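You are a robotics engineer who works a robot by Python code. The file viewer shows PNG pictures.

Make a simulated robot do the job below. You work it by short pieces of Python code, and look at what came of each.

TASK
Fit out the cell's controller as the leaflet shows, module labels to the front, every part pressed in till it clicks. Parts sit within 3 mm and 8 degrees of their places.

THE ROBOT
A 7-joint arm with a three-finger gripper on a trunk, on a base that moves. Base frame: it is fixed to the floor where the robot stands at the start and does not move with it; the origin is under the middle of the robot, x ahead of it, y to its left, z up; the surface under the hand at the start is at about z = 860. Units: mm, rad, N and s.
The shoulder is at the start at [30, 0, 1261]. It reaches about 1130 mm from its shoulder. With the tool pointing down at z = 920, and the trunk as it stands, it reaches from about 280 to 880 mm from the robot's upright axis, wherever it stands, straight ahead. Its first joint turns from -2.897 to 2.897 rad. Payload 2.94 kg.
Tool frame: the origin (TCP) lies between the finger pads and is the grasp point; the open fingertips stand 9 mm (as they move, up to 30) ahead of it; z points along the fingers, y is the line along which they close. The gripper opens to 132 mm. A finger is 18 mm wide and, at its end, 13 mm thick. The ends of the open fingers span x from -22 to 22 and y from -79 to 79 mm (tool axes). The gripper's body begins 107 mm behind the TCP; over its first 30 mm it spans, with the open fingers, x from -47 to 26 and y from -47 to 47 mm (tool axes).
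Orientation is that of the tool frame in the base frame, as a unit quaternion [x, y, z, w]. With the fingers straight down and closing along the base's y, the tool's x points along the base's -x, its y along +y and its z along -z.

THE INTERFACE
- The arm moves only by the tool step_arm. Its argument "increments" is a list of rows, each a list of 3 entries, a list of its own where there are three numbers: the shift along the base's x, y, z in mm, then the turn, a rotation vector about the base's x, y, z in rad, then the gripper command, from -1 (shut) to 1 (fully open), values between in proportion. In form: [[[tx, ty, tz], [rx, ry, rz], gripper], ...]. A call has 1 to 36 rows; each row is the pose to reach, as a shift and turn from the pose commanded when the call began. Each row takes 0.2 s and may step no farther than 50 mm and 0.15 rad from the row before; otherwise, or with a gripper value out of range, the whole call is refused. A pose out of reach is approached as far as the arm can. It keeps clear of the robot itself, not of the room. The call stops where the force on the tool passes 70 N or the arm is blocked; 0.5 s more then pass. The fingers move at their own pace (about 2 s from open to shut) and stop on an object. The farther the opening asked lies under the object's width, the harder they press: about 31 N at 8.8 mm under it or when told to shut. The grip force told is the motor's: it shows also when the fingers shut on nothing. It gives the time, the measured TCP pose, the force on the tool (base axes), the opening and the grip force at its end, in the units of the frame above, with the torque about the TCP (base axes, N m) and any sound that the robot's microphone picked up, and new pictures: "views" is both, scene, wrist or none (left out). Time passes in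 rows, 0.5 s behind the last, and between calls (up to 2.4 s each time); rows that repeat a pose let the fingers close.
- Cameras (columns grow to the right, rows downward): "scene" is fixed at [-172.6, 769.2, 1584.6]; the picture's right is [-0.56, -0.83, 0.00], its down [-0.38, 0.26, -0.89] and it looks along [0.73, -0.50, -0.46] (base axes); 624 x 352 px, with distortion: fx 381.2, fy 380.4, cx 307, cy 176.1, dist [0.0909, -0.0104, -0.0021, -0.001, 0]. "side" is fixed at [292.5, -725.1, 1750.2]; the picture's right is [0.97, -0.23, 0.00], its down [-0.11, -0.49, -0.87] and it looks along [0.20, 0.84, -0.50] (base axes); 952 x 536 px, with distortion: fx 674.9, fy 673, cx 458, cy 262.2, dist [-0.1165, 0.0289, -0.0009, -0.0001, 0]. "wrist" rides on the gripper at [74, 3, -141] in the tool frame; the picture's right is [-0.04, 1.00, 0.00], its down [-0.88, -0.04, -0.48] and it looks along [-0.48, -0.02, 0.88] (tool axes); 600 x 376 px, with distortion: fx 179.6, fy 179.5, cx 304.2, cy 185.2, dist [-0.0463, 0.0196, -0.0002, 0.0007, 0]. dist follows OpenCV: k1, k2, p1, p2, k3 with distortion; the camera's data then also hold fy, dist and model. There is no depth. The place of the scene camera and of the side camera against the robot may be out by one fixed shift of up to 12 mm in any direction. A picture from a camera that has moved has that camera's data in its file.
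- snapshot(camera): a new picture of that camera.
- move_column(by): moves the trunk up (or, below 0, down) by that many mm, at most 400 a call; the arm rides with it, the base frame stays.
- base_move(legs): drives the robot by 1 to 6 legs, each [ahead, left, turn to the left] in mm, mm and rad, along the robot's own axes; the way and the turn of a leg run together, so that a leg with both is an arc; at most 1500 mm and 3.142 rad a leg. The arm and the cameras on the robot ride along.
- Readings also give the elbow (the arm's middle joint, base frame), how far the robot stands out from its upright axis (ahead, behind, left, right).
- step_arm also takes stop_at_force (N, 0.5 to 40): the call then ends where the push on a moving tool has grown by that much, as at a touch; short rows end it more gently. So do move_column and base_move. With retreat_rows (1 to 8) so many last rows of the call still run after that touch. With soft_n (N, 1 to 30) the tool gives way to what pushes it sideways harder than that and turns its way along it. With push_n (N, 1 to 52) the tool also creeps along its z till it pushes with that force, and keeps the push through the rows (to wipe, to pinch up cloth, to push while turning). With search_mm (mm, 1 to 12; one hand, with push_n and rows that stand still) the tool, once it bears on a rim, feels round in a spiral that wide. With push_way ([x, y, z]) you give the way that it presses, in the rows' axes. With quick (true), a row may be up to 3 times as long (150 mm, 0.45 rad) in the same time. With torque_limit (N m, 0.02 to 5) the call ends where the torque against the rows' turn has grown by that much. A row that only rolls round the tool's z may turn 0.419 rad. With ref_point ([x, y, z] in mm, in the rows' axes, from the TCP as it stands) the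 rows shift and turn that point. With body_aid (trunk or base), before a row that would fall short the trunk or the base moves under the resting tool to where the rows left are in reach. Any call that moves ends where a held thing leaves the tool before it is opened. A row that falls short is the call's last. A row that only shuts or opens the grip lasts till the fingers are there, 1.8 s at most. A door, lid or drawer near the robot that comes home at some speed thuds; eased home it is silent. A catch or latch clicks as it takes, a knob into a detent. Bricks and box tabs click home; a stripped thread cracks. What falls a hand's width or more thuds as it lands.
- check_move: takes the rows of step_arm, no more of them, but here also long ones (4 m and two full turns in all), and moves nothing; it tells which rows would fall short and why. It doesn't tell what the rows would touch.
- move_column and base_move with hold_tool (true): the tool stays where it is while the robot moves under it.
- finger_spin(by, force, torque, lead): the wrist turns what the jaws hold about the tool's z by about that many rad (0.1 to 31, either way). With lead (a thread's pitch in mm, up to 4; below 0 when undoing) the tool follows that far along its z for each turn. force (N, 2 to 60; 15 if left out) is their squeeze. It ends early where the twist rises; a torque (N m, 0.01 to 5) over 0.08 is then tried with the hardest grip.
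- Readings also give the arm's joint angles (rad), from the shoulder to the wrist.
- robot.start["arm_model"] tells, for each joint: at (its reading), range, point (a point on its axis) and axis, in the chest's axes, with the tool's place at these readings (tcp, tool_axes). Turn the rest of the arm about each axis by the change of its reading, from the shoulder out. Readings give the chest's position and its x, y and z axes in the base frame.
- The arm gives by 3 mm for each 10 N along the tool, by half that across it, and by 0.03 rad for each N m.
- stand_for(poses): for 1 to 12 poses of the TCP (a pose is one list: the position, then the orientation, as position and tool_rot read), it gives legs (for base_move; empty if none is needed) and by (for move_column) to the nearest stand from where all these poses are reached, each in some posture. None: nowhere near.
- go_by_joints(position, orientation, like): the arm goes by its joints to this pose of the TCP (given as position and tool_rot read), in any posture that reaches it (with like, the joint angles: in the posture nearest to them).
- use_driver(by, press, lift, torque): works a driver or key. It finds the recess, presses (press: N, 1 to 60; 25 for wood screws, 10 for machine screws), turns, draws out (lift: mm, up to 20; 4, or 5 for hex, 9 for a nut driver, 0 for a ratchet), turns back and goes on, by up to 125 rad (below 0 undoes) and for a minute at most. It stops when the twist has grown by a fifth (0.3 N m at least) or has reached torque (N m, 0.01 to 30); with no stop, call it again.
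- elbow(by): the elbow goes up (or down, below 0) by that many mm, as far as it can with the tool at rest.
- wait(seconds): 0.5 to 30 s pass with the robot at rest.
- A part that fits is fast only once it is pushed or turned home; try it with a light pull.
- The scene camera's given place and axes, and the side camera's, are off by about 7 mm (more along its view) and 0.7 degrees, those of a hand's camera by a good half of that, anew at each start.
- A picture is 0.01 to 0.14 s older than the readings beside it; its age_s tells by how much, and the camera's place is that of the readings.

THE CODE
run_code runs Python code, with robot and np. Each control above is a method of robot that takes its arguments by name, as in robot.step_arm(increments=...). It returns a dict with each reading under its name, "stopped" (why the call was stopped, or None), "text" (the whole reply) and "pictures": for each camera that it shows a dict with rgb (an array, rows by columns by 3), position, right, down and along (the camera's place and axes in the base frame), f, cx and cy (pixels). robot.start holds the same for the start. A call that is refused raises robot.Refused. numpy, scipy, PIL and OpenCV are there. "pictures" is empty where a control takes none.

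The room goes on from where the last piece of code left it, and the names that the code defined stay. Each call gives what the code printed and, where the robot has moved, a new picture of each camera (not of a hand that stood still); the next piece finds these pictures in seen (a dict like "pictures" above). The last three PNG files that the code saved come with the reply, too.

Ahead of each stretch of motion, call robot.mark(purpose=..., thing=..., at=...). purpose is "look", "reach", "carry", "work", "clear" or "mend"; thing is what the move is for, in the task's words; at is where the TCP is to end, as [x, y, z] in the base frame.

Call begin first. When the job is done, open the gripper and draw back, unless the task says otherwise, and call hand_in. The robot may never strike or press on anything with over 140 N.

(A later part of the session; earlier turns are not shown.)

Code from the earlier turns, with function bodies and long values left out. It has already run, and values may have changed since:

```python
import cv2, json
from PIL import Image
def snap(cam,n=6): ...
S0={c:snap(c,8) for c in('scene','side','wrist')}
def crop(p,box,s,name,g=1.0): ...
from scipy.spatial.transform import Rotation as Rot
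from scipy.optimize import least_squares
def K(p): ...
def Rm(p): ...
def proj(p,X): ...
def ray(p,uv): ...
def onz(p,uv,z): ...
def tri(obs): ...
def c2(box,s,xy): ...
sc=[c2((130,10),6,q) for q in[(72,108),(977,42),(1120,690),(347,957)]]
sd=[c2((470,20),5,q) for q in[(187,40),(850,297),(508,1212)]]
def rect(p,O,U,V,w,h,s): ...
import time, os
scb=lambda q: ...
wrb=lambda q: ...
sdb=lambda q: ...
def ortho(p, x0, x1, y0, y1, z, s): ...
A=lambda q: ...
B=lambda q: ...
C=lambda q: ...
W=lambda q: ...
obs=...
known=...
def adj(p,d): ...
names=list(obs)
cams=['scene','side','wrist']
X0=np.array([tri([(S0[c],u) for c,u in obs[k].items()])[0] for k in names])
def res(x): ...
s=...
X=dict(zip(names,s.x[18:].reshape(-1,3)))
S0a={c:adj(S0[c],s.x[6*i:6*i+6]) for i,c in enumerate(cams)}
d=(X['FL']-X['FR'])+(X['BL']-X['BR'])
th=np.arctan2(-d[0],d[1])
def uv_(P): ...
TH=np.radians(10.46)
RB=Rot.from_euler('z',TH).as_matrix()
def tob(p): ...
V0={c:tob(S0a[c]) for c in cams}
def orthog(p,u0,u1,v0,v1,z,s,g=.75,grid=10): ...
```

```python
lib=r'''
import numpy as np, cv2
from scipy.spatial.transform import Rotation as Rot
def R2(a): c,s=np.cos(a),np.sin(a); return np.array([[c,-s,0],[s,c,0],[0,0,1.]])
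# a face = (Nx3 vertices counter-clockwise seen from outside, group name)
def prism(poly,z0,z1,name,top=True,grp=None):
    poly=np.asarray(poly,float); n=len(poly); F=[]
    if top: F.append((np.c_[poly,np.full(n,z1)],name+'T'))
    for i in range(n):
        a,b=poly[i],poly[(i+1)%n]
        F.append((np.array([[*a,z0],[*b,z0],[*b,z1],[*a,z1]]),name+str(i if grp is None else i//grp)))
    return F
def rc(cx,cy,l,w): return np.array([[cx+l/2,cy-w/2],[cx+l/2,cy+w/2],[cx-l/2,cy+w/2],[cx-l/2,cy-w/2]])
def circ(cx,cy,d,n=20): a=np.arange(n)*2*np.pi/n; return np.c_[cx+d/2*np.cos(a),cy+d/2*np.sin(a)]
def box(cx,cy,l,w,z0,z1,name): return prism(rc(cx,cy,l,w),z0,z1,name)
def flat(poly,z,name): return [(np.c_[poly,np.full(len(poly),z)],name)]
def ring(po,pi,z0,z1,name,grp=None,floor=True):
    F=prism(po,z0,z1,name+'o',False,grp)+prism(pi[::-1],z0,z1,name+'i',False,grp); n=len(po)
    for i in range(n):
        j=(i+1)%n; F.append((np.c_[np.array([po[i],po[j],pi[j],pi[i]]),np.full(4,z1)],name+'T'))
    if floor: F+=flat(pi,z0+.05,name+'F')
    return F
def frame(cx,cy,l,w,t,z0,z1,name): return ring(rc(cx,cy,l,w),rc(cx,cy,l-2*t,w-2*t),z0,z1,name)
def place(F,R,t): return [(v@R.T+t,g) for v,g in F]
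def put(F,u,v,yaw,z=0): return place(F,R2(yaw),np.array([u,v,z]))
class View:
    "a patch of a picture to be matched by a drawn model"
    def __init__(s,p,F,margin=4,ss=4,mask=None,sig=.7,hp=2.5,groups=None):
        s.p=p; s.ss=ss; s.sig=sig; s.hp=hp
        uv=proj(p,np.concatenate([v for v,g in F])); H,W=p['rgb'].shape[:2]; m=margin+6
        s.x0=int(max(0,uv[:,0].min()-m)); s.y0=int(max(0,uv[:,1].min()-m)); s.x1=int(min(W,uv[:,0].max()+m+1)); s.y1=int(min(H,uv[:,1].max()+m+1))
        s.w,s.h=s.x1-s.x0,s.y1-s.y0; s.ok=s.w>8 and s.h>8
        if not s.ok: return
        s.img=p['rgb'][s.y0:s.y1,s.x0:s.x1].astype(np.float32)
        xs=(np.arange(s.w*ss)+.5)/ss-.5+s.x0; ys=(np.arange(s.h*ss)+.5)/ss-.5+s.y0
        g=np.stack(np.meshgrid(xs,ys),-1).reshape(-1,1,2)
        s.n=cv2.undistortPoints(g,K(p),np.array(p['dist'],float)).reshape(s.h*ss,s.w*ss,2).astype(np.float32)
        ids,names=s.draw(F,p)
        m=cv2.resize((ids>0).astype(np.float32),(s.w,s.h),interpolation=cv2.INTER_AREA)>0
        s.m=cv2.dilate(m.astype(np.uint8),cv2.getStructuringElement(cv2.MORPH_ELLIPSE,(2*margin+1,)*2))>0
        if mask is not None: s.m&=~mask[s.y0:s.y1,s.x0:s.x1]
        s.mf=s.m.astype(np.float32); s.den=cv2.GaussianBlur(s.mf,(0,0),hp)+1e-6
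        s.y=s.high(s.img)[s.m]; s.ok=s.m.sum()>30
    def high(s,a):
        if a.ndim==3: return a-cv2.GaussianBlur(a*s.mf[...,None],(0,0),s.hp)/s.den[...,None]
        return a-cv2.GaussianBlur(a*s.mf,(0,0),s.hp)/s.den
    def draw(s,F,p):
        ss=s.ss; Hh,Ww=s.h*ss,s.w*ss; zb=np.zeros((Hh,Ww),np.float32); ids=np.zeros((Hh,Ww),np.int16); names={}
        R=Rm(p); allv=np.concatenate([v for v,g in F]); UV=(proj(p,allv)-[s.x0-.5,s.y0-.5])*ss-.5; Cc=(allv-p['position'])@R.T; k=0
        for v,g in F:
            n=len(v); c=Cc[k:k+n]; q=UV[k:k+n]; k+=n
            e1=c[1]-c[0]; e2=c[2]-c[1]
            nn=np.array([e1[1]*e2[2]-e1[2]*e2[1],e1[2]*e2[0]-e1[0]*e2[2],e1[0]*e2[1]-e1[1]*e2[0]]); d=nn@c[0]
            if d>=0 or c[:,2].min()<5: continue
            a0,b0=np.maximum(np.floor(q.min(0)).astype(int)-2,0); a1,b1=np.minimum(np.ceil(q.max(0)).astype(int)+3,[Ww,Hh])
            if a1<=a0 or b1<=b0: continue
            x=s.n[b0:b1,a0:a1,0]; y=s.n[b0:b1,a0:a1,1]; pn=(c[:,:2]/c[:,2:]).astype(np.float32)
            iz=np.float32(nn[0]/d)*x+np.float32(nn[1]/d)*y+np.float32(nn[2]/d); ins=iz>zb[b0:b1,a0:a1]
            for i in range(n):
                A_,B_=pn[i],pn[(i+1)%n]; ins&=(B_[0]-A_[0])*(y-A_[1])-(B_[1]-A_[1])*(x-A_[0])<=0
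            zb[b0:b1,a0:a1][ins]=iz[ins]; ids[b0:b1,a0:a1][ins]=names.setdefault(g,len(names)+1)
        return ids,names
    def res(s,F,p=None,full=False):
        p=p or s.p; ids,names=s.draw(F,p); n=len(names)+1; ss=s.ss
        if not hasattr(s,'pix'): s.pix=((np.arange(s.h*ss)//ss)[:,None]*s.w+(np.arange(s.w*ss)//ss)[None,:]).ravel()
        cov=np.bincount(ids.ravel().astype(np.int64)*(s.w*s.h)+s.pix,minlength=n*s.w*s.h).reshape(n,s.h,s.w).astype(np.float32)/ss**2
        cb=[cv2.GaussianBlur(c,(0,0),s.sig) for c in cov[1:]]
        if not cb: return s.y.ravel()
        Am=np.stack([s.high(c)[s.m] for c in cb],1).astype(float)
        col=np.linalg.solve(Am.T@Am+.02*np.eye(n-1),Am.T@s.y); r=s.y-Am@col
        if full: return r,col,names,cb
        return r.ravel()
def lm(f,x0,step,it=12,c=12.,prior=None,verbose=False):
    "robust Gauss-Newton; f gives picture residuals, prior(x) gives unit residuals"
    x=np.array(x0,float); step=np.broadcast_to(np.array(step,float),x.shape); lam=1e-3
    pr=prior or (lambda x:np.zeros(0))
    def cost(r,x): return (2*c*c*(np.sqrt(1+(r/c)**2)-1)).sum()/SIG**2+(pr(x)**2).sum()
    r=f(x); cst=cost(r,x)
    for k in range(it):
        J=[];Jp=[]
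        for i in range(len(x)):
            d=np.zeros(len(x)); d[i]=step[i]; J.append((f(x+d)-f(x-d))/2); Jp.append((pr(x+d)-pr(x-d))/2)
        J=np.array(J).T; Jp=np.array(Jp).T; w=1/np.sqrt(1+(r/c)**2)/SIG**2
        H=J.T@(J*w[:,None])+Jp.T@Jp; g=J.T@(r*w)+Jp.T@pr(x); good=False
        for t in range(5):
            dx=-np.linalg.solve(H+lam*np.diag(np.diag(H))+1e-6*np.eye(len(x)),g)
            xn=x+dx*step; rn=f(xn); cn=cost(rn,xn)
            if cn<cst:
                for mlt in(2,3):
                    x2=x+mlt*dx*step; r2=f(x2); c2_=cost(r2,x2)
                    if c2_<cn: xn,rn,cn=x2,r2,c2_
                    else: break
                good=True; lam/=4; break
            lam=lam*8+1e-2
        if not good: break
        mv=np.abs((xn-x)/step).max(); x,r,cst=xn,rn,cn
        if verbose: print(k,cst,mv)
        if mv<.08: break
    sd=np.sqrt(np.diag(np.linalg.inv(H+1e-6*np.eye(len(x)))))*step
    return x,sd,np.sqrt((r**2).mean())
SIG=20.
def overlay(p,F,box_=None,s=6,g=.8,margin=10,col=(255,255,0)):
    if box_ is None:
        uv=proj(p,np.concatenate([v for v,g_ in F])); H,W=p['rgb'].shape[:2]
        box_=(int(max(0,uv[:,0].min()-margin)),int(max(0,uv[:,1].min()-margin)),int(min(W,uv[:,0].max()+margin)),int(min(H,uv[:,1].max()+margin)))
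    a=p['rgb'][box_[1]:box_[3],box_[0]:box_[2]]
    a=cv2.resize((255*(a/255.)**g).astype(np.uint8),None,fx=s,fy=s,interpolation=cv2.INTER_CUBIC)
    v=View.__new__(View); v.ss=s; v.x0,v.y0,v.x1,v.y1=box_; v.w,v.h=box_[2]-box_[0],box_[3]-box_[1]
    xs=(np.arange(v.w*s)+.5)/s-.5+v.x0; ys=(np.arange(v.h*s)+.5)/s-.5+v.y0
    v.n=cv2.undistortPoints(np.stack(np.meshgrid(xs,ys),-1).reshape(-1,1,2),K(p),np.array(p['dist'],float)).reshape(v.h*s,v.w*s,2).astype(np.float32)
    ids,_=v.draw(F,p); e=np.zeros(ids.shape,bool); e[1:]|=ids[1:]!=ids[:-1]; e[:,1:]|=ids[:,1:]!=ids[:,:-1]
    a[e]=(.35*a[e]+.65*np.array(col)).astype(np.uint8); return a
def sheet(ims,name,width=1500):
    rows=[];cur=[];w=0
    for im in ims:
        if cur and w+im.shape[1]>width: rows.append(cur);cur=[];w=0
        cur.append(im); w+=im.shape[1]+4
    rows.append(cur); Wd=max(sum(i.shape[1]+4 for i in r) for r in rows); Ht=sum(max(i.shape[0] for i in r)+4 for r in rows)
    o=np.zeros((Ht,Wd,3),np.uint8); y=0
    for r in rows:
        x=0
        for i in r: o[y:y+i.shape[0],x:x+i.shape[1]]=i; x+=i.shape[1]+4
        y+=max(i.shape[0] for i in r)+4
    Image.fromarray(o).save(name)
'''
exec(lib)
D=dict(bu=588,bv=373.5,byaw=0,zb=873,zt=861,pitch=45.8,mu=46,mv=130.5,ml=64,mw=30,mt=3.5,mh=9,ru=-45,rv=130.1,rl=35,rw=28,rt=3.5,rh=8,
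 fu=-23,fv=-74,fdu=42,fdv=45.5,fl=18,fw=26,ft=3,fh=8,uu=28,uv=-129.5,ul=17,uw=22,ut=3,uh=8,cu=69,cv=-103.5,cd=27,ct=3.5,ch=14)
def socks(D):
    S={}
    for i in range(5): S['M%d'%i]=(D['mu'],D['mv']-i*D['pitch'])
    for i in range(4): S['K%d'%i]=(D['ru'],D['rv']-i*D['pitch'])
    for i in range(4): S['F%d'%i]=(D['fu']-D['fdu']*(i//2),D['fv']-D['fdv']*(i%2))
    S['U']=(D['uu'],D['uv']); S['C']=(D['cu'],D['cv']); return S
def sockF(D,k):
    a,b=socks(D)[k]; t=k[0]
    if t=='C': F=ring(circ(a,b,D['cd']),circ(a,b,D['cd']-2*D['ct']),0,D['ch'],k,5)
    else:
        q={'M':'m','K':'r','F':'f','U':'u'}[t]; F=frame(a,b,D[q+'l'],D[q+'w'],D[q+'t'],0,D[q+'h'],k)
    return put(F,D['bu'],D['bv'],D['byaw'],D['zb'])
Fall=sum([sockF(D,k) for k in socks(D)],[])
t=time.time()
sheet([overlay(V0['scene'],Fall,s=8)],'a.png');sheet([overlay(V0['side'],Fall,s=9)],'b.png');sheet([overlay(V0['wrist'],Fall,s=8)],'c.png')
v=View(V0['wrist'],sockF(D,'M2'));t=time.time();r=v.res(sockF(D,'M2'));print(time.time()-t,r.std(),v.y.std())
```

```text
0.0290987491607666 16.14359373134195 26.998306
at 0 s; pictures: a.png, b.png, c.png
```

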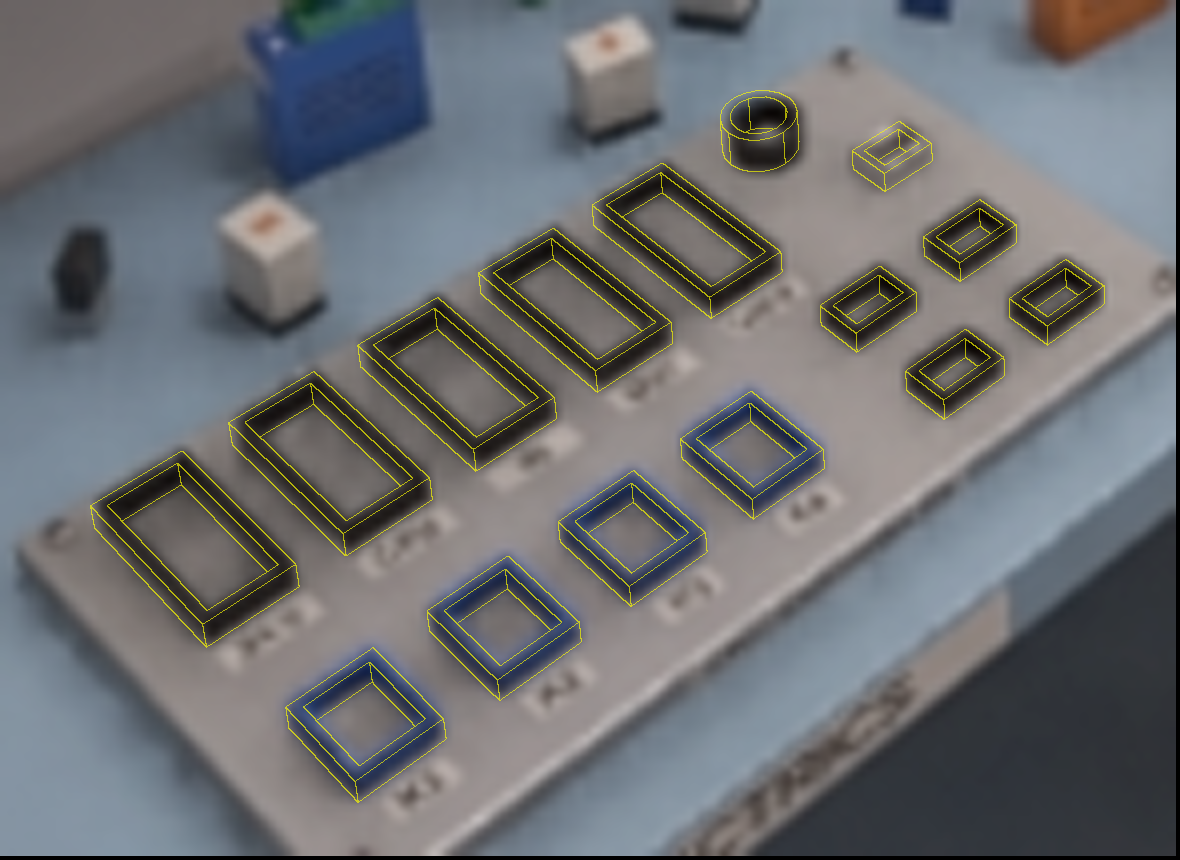

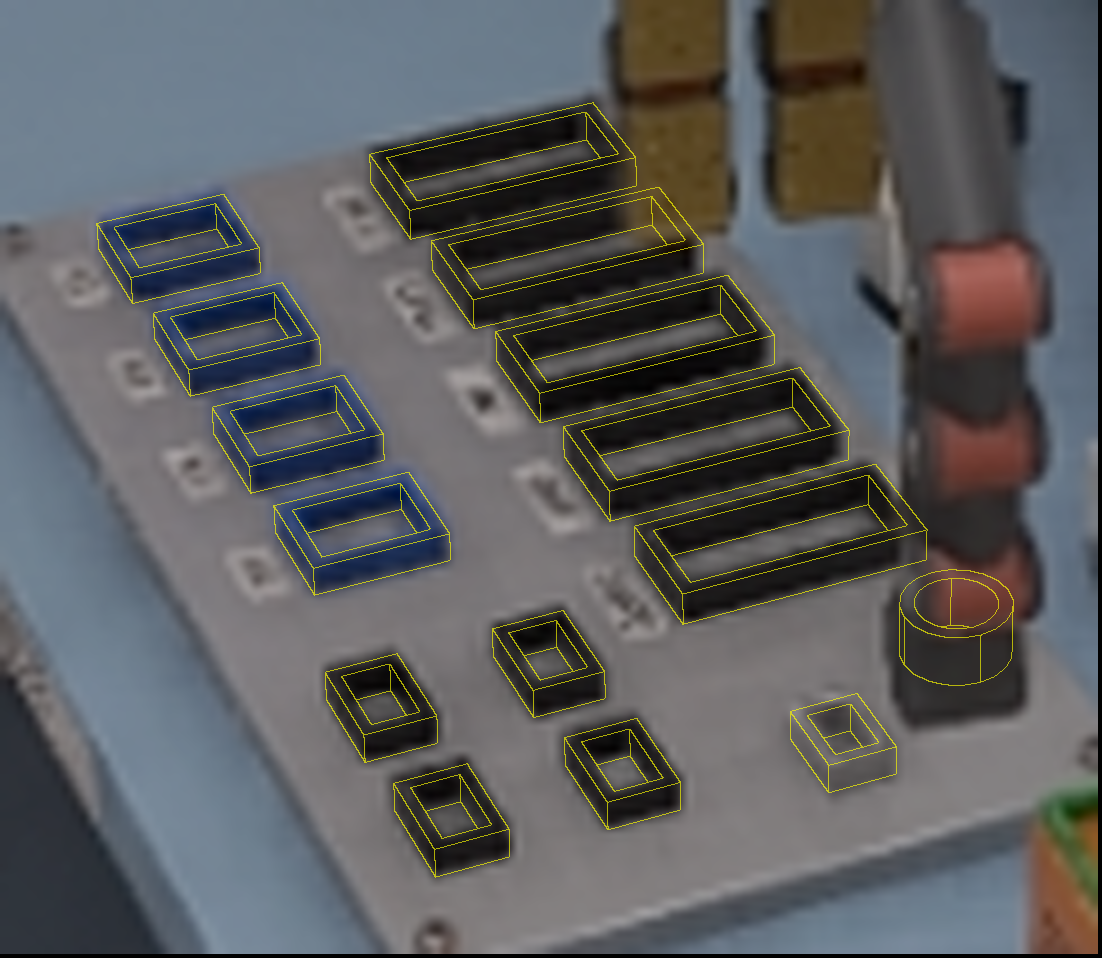

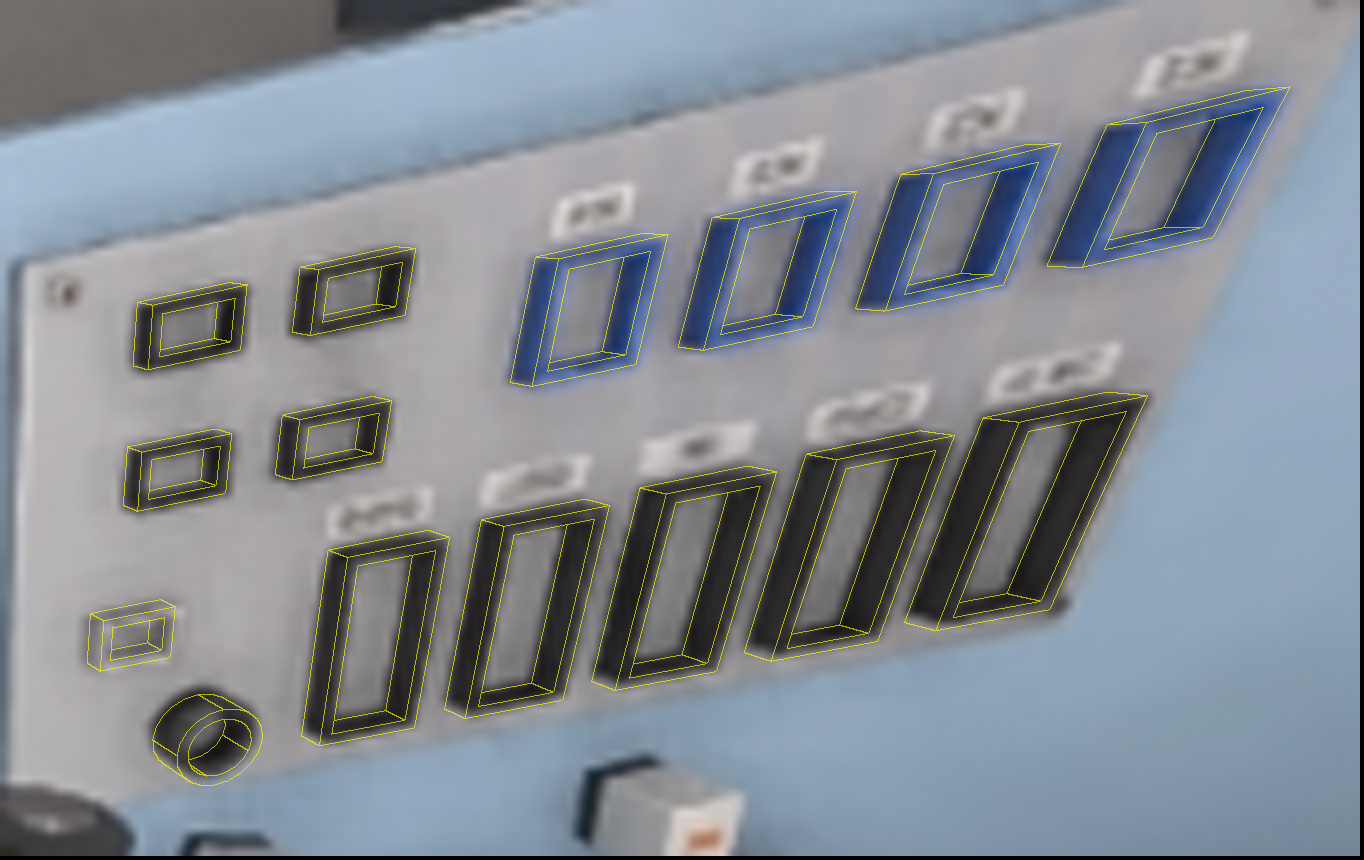

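```python
D.update(Ml=56,Mw=22,Mh=57,Hl=40,Hw=17,Ht=3,Hh=6,Ho=6,Pl=33,Pw=10,Ph=22,Rl=27,Rw=21,Rh=36,Rb=5,Fl=20,Fw=10,Fh=28,Bd=18,Bh=33,Bc=6,Ul=20,Uw=9,Uh=33,Ub=10,Ucl=14,Ucw=7)
def partF(D,t,n=''):
    if t=='m':
        F=box(0,0,D['Ml'],D['Mw'],0,D['Mh'],n+'m')+frame(D['Ho'],0,D['Hl'],D['Hw'],D['Ht'],D['Mh'],D['Mh']+D['Hh'],n+'h')
        x=-D['Ml']/2-.05; F.append((np.array([[x,9,D['Mh']-17],[x,-9,D['Mh']-17],[x,-9,D['Mh']-7],[x,9,D['Mh']-7]]),n+'lab')); return F
    if t=='p': return box(0,0,D['Pl'],D['Pw'],0,D['Ph'],n+'p')
    if t=='r': return box(0,0,D['Rl'],D['Rw'],0,D['Rb'],n+'b')[1:]+box(0,0,D['Rl'],D['Rw'],D['Rb'],D['Rh'],n+'r')+flat(rc(0,0,6,10),D['Rh']+.3,n+'o')
    if t=='f': return box(0,0,D['Fl'],D['Fw'],0,D['Fh'],n+'f')
    if t=='b': return prism(circ(0,0,D['Bd']),0,D['Bh']-D['Bc'],n+'b',False,5)+prism(circ(0,0,D['Bd']),D['Bh']-D['Bc'],D['Bh'],n+'c',True,5)
    if t=='u': return box(0,0,D['Ucl'],D['Ucw'],0,D['Ub'],n+'c')[1:]+box(0,0,D['Ul'],D['Uw'],D['Ub'],D['Uh'],n+'u')
dg=np.radians
def mod(u,v,lab): # header centre and heading of the label in bench axes
    y=dg(lab+180); return [u-6*np.cos(y),v-6*np.sin(y),y]
PT={'mg':mod(701.9,15.4,62),'mk':mod(790.7,118.4,-140),'mb':mod(774.7,355.9,80),'mo':mod(629.9,132.8,-95),'my':mod(513.6,67.9,79),
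'p1':[510.9,1.5,dg(-50)],'p2':[571.6,92.6,dg(-70)],'p3':[633,49.4,dg(17)],'p4':[614.8,-1.6,dg(28)],'p5':[799.9,254.6,dg(-70+180)],
'rA':[514.5,150.3,dg(60)],'rB':[716.1,289.4,dg(80)],'rC':[738.8,225.2,dg(35)],'rD':[720.2,424.8,dg(10)],
'fy':[807.5,3.7,dg(80)],'fp':[801.7,54.4,dg(110)],'fb':[682.8,165.8,dg(45)],'fr':[674.1,112.2,dg(70)],'bat':[765.4,-23.9,0],'usb':[758.7,469.9,dg(-45)]}
def PF(k,D_=None,q=None):
    D_=D_ or D; q=PT[k] if q is None else q; return put(partF(D_,k[0],k),q[0],q[1],q[2],D_['zt'])
Fp=sum([PF(k) for k in PT],[])
sheet([overlay(V0['scene'],Fp,s=6)],'a.png');sheet([overlay(V0['side'],Fp,s=6)],'b.png');sheet([overlay(V0['wrist'],Fp,s=7)],'c.png')
```

```text
at 0 s; pictures: a.png, b.png, c.png
```

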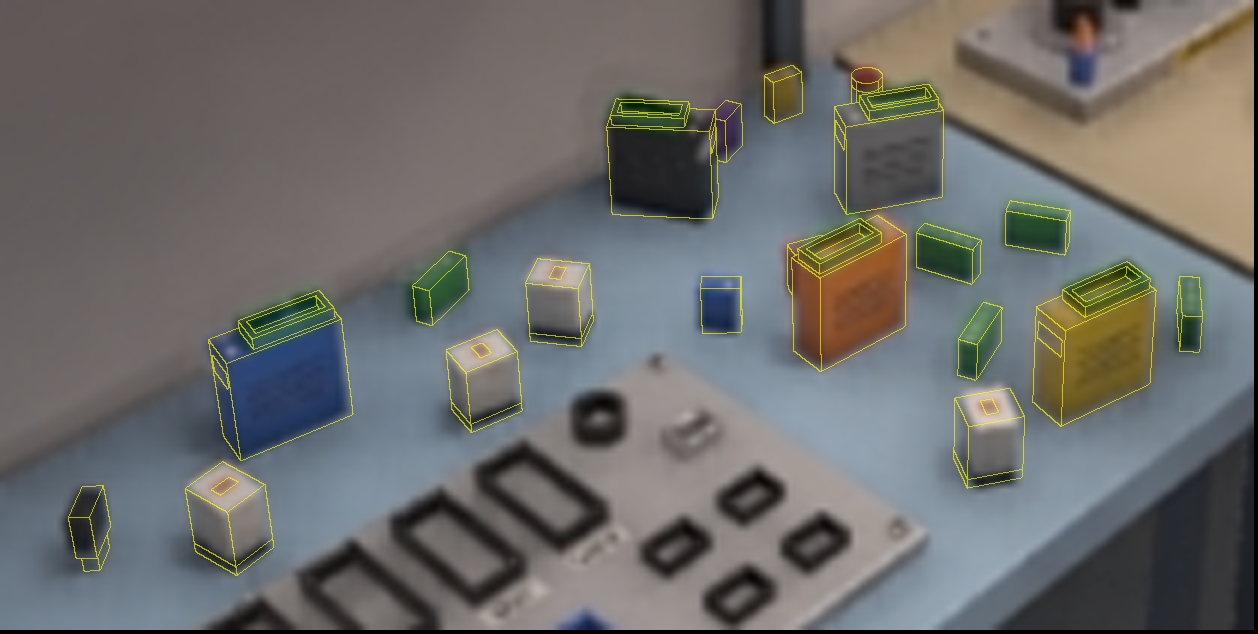

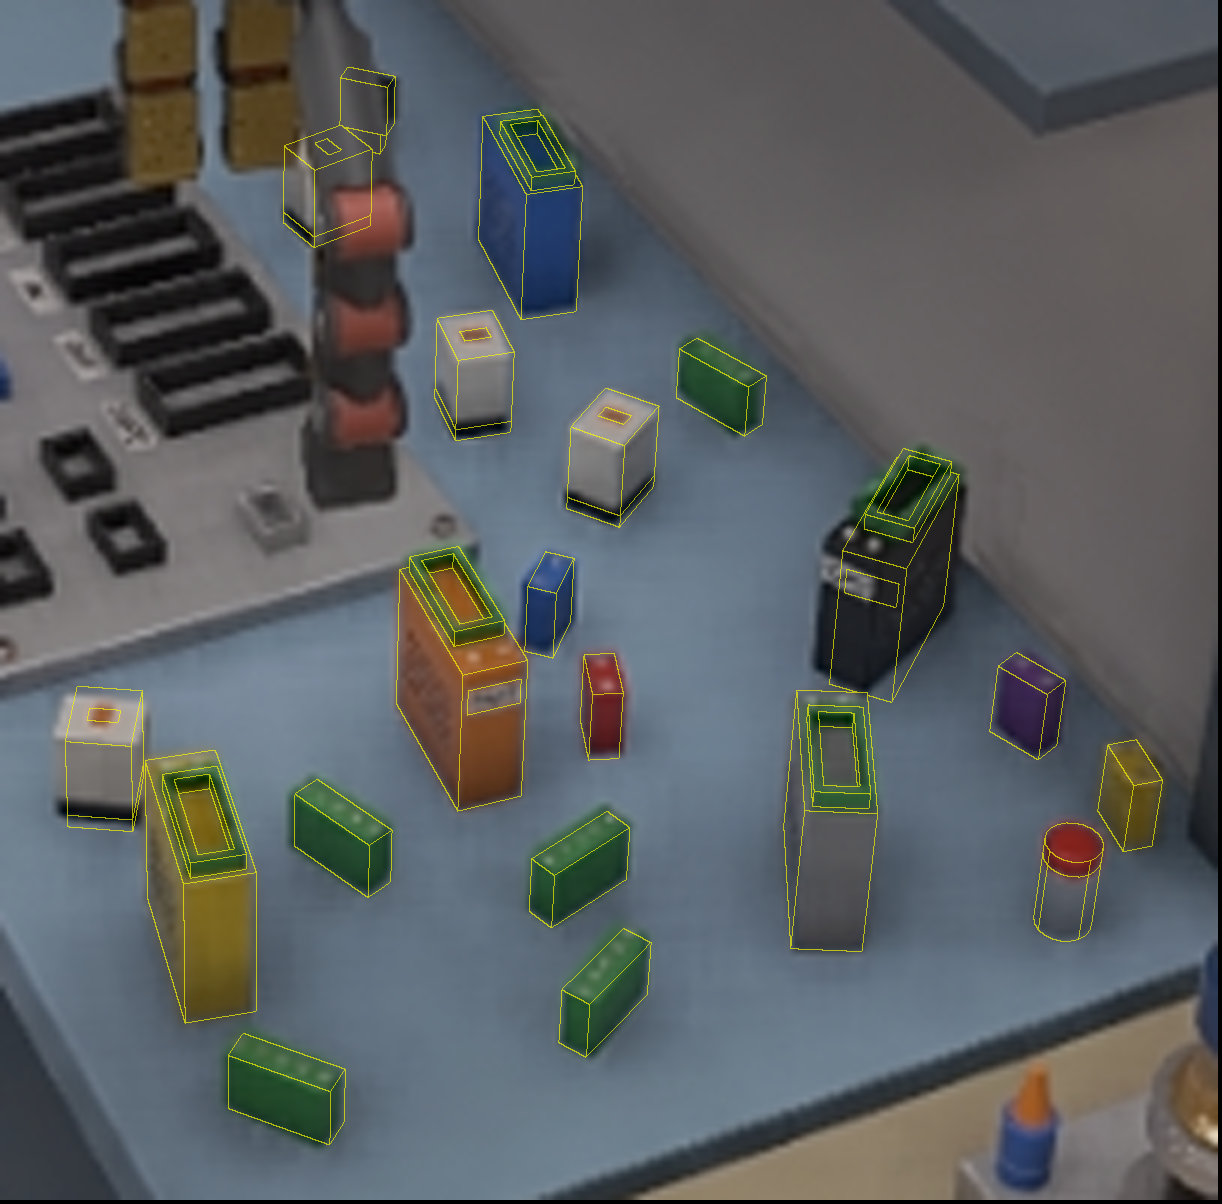

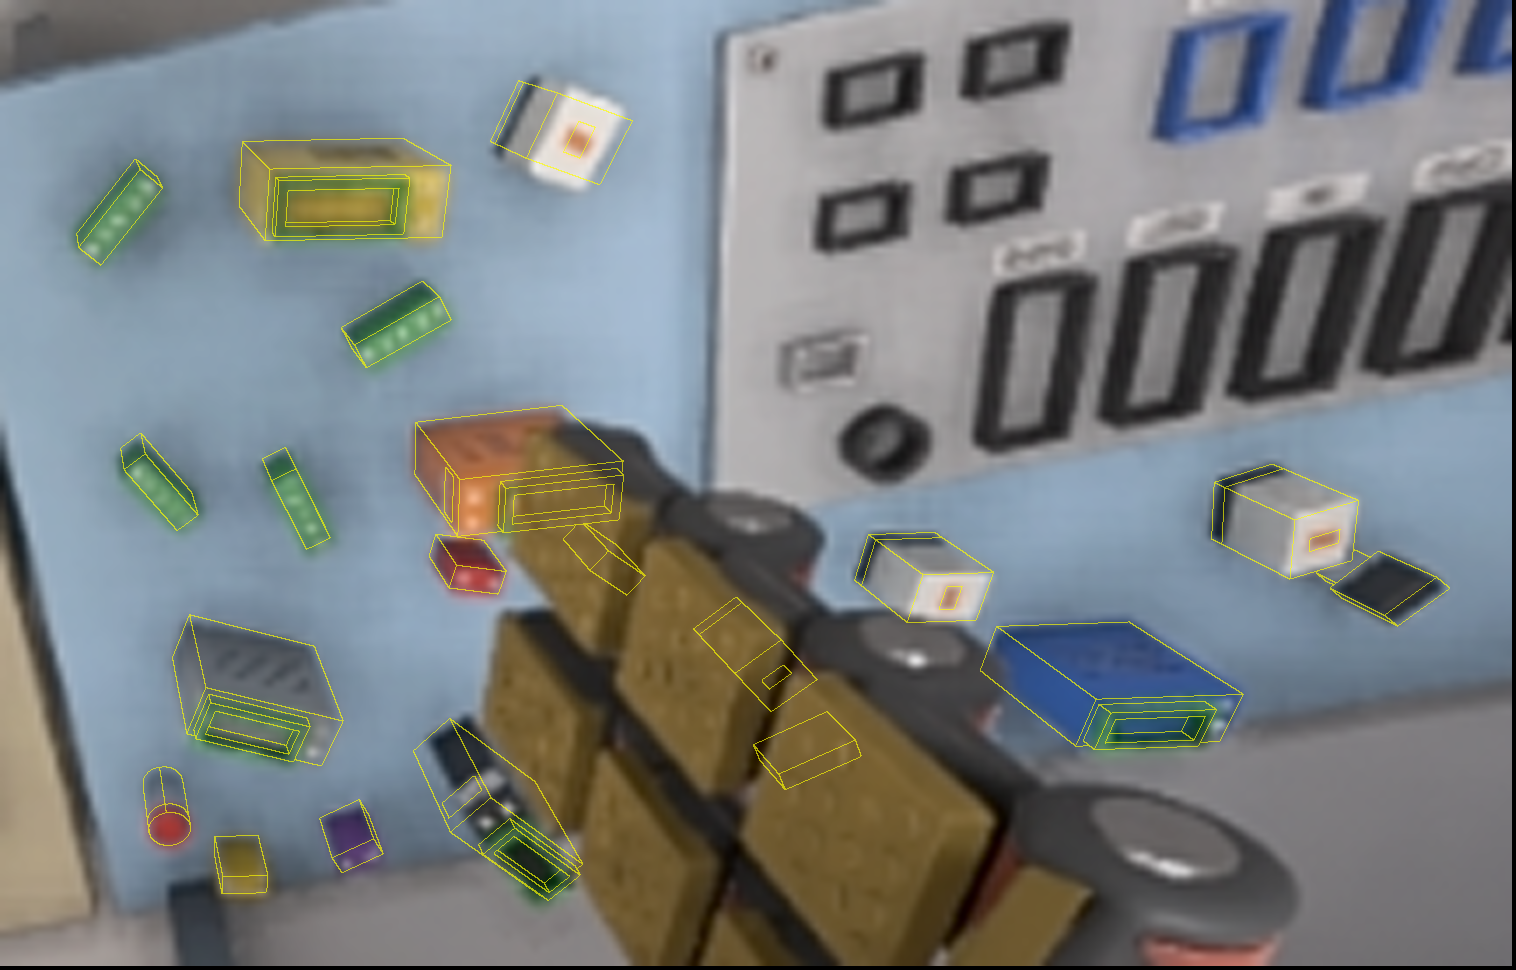

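```python
def polymask(p,polys):
    m=np.zeros(p['rgb'].shape[:2],np.uint8)
    for q in polys: cv2.fillPoly(m,[np.round(np.array(q)).astype(np.int32)],1)
    return m>0
def hullmask(p,F,grow=1):
    m=np.zeros(p['rgb'].shape[:2],np.uint8); V=np.concatenate([v for v,g in F])
    if (((V-p['position'])@Rm(p)[2])<10).any(): return m>0
    uv=np.clip(proj(p,V),-3000,3000)
    cv2.fillConvexPoly(m,cv2.convexHull(np.round(uv).astype(np.int32)),1)
    if grow: m=cv2.dilate(m,np.ones((2*grow+1,)*2,np.uint8))
    return m>0
M0={'scene':polymask(V0['scene'],[]),
 'side':polymask(V0['side'],[[sdb(q) for q in [(420,0),(420,200),(500,215),(585,200),(575,480),(670,480),(685,200),(660,160),(650,100),(700,0)]]]),
 'wrist':polymask(V0['wrist'],[[wrb(q) for q in [(440,545),(520,550),(555,595),(630,595),(665,640),(655,680),(750,680),(790,730),(785,790),(900,800),(1000,860),(1000,950),(520,950),(470,870),(400,760),(415,680),(455,680),(420,610)]]])}
PT['rA'][2]=dg(150);PT['rD'][2]=dg(95);PT['mk']=mod(790.7,118.4,-152)
def mkview(p,k,F,others,mask=None,margin=3,**kw):
    m=np.zeros(p['rgb'].shape[:2],bool) if mask is None else mask.copy()
    own=hullmask(p,F,0); dist=lambda F:np.linalg.norm(np.concatenate([v for v,g in F]).mean(0)-p['position'])
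    d0=dist(F)
    for k2,F2 in others.items():
        if k2==k: continue
        h=hullmask(p,F2,1)
        m|=h if dist(F2)<d0 else (h&~cv2.erode(own.astype(np.uint8),np.ones((3,3),np.uint8)).astype(bool))
    return View(p,F,margin=margin,mask=m,**kw)
def world():
    o={k:PF(k) for k in PT}; o.update({k:sockF(D,k) for k in socks(D)}); return o
SG={'scene':.8,'side':.6,'wrist':.6}
def fitgroup(keys,dims,views,it=6,ss=3):
    o=world(); VV={k:[v for v in (mkview(p,k,o[k],o,m,sig=sg,ss=ss) for p,m,sg in views) if v.ok] for k in keys}
    for rep in range(2):
        for k in keys:
            f=lambda x:np.concatenate([v.res(PF(k,q=x if len(x)==3 else [*x,0])) for v in VV[k]])
            n=2 if k=='bat' else 3
            x,sd,rms=lm(f,PT[k][:n],[.6,.6,.04][:n],it=it); PT[k][:n]=list(x)
            if rep or not dims: print(k,np.round(x[:2],1),round(np.degrees(PT[k][2]),1),np.round(sd*[1,1,57][:n],2),round(rms,1))
        if not dims: break
        if rep==0:
            def f(x):
                D2=dict(D); D2.update(zip(dims,x)); return np.concatenate([v.res(PF(k,D2)) for k in keys for v in VV[k]])
            x,sd,rms=lm(f,[D[d] for d in dims],.6,it=4); D.update(zip(dims,x)); print({d:(round(a,1),round(b,2)) for d,a,b in zip(dims,x,sd)})
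views0=[(V0[c],M0[c],SG[c]) for c in cams]
t=time.time()
fitgroup(['p1','p2','p3','p4','p5'],['Pl','Pw','Ph'],views0)
fitgroup(['rA','rB','rC','rD'],['Rl','Rw','Rh','Rb'],views0)
fitgroup(['fy','fp','fb','fr'],['Fl','Fw','Fh'],views0)
print(time.time()-t)
```

```text
{'Pl': (np.float64(33.3), np.float64(0.15)), 'Pw': (np.float64(11.3), np.float64(0.11)), 'Ph': (np.float64(23.6), np.float64(0.16))}
p1 [510.3   1.7] -53.9 [0.15 0.18 0.62] 6.4
p2 [571.6  93.6] -66.2 [0.1  0.16 0.6 ] 6.2
p3 [633.6  50.1] 19.3 [0.16 0.16 0.59] 5.7
p4 [615.3  -1.7] 34.2 [0.14 0.14 0.54] 5.6
p5 [800. 256.] 98.2 [0.21 0.3  1.08] 4.7
{'Rl': (np.float64(26.5), np.float64(0.12)), 'Rw': (np.float64(20.6), np.float64(0.09)), 'Rh': (np.float64(34.9), np.float64(0.07)), 'Rb': (np.float64(7.1), np.float64(0.11))}
rA [514.7 150.2] 148.1 [0.07 0.07 0.42] 7.0
rB [716.7 289.6] 76.0 [0.09 0.08 0.53] 6.0
rC [739.  225.4] 30.3 [0.11 0.12 0.71] 5.0
rD [718.2 425.1] 102.6 [0.13 0.15 0.95] 13.8
{'Fl': (np.float64(18.8), np.float64(0.2)), 'Fw': (np.float64(11.2), np.float64(0.16)), 'Fh': (np.float64(27.2), np.float64(0.19))}
fy [807.5   3.6] 78.4 [0.27 0.31 2.  ] 7.7
fp [803.4  55. ] 103.7 [0.27 0.3  2.23] 5.4
fb [683.4 167.1] 34.9 [0.19 0.21 1.05] 6.0
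fr [675.2 112.5] 71.6 [0.16 0.17 0.89] 8.0
9.590392112731934
at 0 s; pictures: none, as the robot has not moved
```

```python
t=time.time()
fitgroup(['mg','mk','mb','mo','my'],['Ml','Mw','Mh','Hl','Hw','Ht','Hh','Ho'],views0,it=5)
fitgroup(['bat'],['Bd','Bh','Bc'],views0)
fitgroup(['usb'],[],views0)
print(time.time()-t)
Fp=sum([PF(k) for k in PT],[])
sheet([overlay(V0['scene'],Fp,s=6)],'a.png');sheet([overlay(V0['side'],Fp,s=6)],'b.png');sheet([overlay(V0['wrist'],Fp,s=7)],'c.png')
```

```text
{'Ml': (np.float64(55.8), np.float64(0.13)), 'Mw': (np.float64(22.0), np.float64(0.09)), 'Mh': (np.float64(57.0), np.float64(0.09)), 'Hl': (np.float64(40.8), np.float64(0.16)), 'Hw': (np.float64(18.5), np.float64(0.13)), 'Ht': (np.float64(3.0), np.float64(0.11)), 'Hh': (np.float64(6.4), np.float64(0.15)), 'Ho': (np.float64(6.0), np.float64(0.08))}
mg [704.2  19.5] 244.2 [0.12 0.14 0.38] 6.3
mk [785.9 116.5] 26.4 [0.09 0.1  0.26] 8.4
mb [776.  363.3] 261.0 [0.14 0.17 0.39] 6.1
mo [629.3 126.2] 85.0 [0.09 0.1  0.28] 7.2
my [514.7  73.5] 257.6 [0.08 0.1  0.25] 5.8
{'Bd': (np.float64(18.0), np.float64(0.34)), 'Bh': (np.float64(32.8), np.float64(0.38)), 'Bc': (np.float64(6.0), np.float64(0.75))}
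bat [765.5 -23.9] 0.0 [0.24 0.22] 6.7
usb [759.4 471.1] -50.1 [0.19 0.2  1.6 ] 7.2
13.432317733764648
at 0 s; pictures: a.png, b.png, c.png
```

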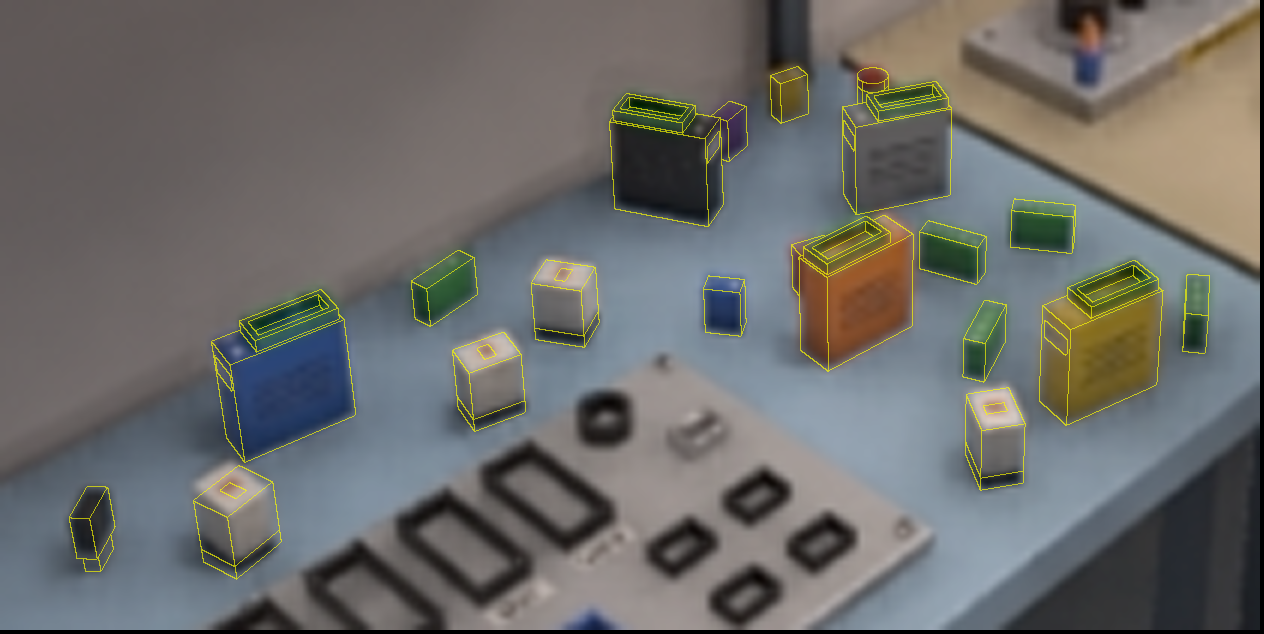

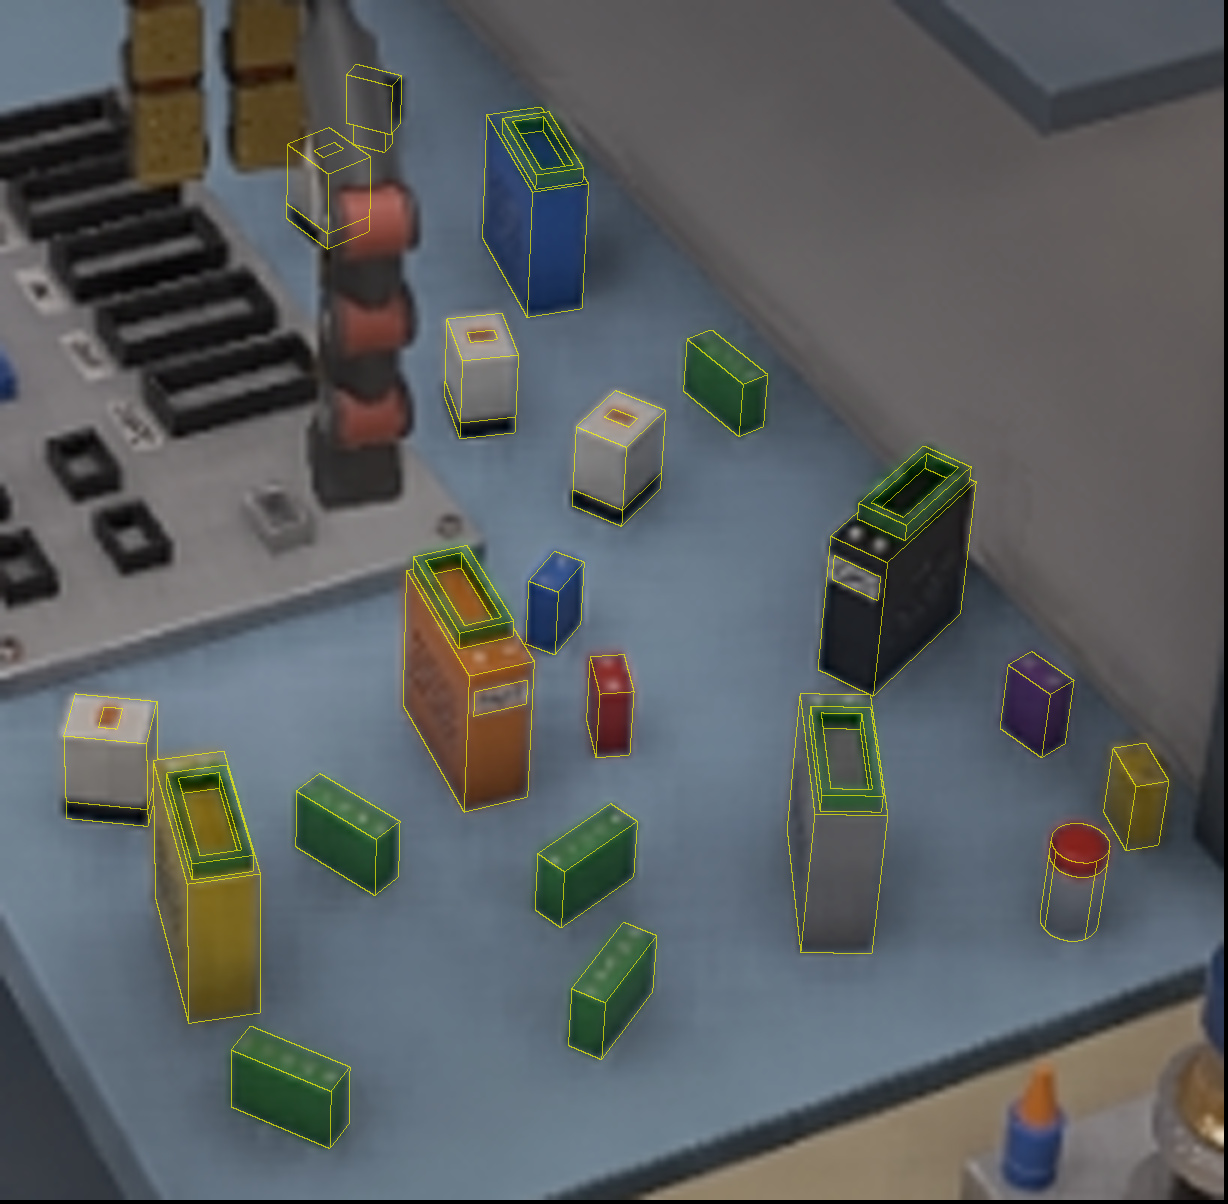

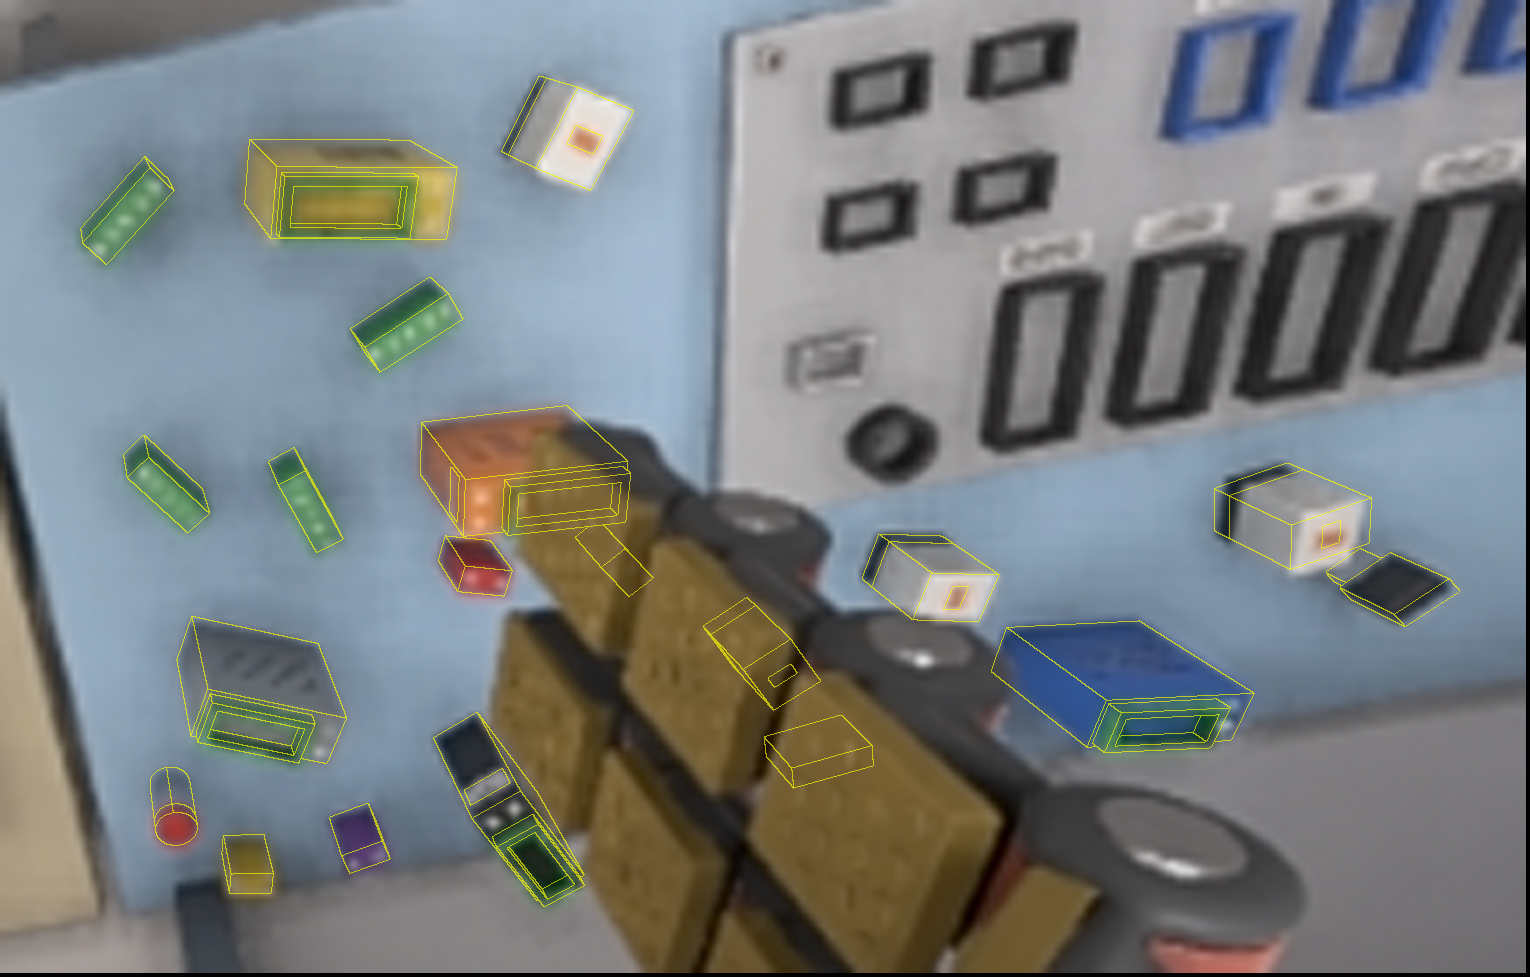

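```python
PT['rD']=[720.2,424.8,dg(10)]
fitgroup(['rD'],[],views0)
def fitboard(keys,dims,views,steps=.5,it=4,ss=3):
    o=world(); VV={k:[v for v in (mkview(p,k,o[k],{a:b for a,b in o.items() if a in PT},m,sig=sg,ss=ss,margin=2) for p,m,sg in views) if v.ok] for k in keys}
    def f(x):
        D2=dict(D); D2.update(zip(dims,x)); return np.concatenate([v.res(sockF(D2,k)) for k in keys for v in VV[k]])
    x,sd,rms=lm(f,[D[d] for d in dims],steps,it=it); D.update(zip(dims,map(float,x))); print({d:(round(float(a),2),round(float(b),2)) for d,a,b in zip(dims,x,sd)},round(rms,1))
t=time.time()
fitboard(['K0','K1','K2','K3','M0','M1','M2','M3','M4'],['zb','byaw','pitch','mu','mv','ru','rv'],views0,[.5,.004,.2,.5,.5,.5,.5])
fitboard(['M0','M1','M2','M3','M4'],['mu','mv','ml','mw','mt','mh'],views0)
fitboard(['K0','K1','K2','K3'],['ru','rv','rl','rw','rt','rh'],views0)
fitboard(['F0','F1','F2','F3'],['fu','fv','fdu','fdv','fl','fw','ft','fh'],views0)
fitboard(['U'],['uu','uv','ul','uw','ut','uh'],views0)
fitboard(['C'],['cu','cv','cd','ct','ch'],views0)
print(time.time()-t)
```

```text
rD [720.3 425.1] 4.5 [0.1  0.09 0.67] 6.0
{'zb': (873.03, 0.04), 'byaw': (0.0, 0.0), 'pitch': (45.83, 0.02), 'mu': (45.4, 0.05), 'mv': (130.1, 0.06), 'ru': (-44.54, 0.06), 'rv': (129.61, 0.06)} 9.1
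{'mu': (45.11, 0.04), 'mv': (129.54, 0.04), 'ml': (62.61, 0.08), 'mw': (28.86, 0.07), 'mt': (2.99, 0.06), 'mh': (10.44, 0.08)} 9.3
{'ru': (-44.58, 0.05), 'rv': (129.46, 0.05), 'rl': (34.96, 0.09), 'rw': (27.91, 0.08), 'rt': (3.46, 0.06), 'rh': (8.73, 0.08)} 7.2
{'fu': (-22.82, 0.06), 'fv': (-74.61, 0.07), 'fdu': (41.79, 0.08), 'fdv': (44.85, 0.09), 'fl': (18.42, 0.07), 'fw': (26.6, 0.08), 'ft': (2.47, 0.08), 'fh': (9.23, 0.11)} 5.9
{'uu': (27.49, 0.18), 'uv': (-129.9, 0.18), 'ul': (16.41, 0.32), 'uw': (24.75, 0.28), 'ut': (2.51, 0.28), 'uh': (8.78, 0.27)} 6.6
{'cu': (65.98, 0.15), 'cv': (-104.52, 0.13), 'cd': (27.33, 0.2), 'ct': (4.06, 0.27), 'ch': (12.55, 0.26)} 4.7
19.48871684074402
at 0 s; pictures: none, as the robot has not moved
```

```python
st=robot.start
def TR(r): return Rot.from_quat(r['tool_rot']).as_matrix(),np.array(r['position'],float)
def totool(p,R,t):
    q=dict(p); q['position']=R.T@(p['position']-t)
    for k in('right','down','along'): q[k]=R.T@np.asarray(p[k])
    return q
R0,t0=TR(st)
wt=totool(S0a['wrist'],R0,t0); print(wt['position'],Rm(wt)); w0=totool(S0['wrist'],R0,t0); print(w0['position'],Rm(w0))
def onx(p,uv,x):
    d=ray(p,uv); t=(x-p['position'][0])/d[:,0]; return np.round(p['position']+d*t[:,None],1)
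print(onx(wt,[W(q) for q in[(373,620),(445,545),(500,490),(560,447),(535,455),(333,635),(420,600)]],9.5))
print(onx(wt,[W(q) for q in[(1170,549),(1087,480),(1028,435),(958,400),(990,405),(1220,570),(1112,540)]],22.5))
def toolview(p,s=4):
    # picture of the tool's y-z plane at x=x0
    pass
st_={c:totool(S0a[c],R0,t0) for c in cams}
def plane(p,O,U,V,w,h,s,g=.7,grid=20):
    a=rect(p,np.array(O,float),np.array(U,float),np.array(V,float),w,h,s); a=(255*(a/255.)**g).astype(np.uint8); o=a.copy()
    for i in range(0,w,grid): cv2.line(o,(i*s,0),(i*s,h*s),(255,255,255),1)
    for i in range(0,h,grid): cv2.line(o,(0,i*s),(w*s,i*s),(255,255,255),1)
    return cv2.addWeighted(a,.75,o,.25,0)
sheet([plane(st_['side'],[120,0,-340],[-1,0,0],[0,0,1],200,380,3),plane(st_['scene'],[0,100,-340],[0,-1,0],[0,0,1],200,380,3)],'a.png')
sheet([plane(wt,[22.5,-100,-120],[0,1,0],[0,0,1],200,160,5,grid=10)],'b.png')
sheet([plane(wt,[9.5,-100,-120],[0,1,0],[0,0,1],200,160,5,grid=10)],'c.png')
```

```text
[  76.90126097    7.06584115 -138.58520527] [[-0.03948116  0.99914888  0.01194761]
 [-0.87904432 -0.02904508 -0.47585446]
 [-0.47510244 -0.02928977  0.87944288]]
[  73.97359238    3.4670142  -140.25939342] [[-0.04432128  0.9990162  -0.00150064]
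 [-0.87834086 -0.03968311 -0.47638492]
 [-0.4759758  -0.01979592  0.87923555]]
[[  9.5 -75.9 -76.2]
 [  9.5 -76.3 -52. ]
 [  9.5 -76.  -25.7]
 [  9.5 -69.3   3.2]
 [  9.5 -75.8  -2.7]
 [  9.5 -81.1 -79.9]
 [  9.5 -69.6 -70.8]]
[[ 22.5  78.5 -75.1]
 [ 22.5  78.8 -50.3]
 [ 22.5  77.7 -25.6]
 [ 22.5  68.8   2.8]
 [ 22.5  77.2  -2.5]
 [ 22.5  82.4 -80.8]
 [ 22.5  70.  -72.1]]
at 0 s; pictures: a.png, b.png, c.png
```

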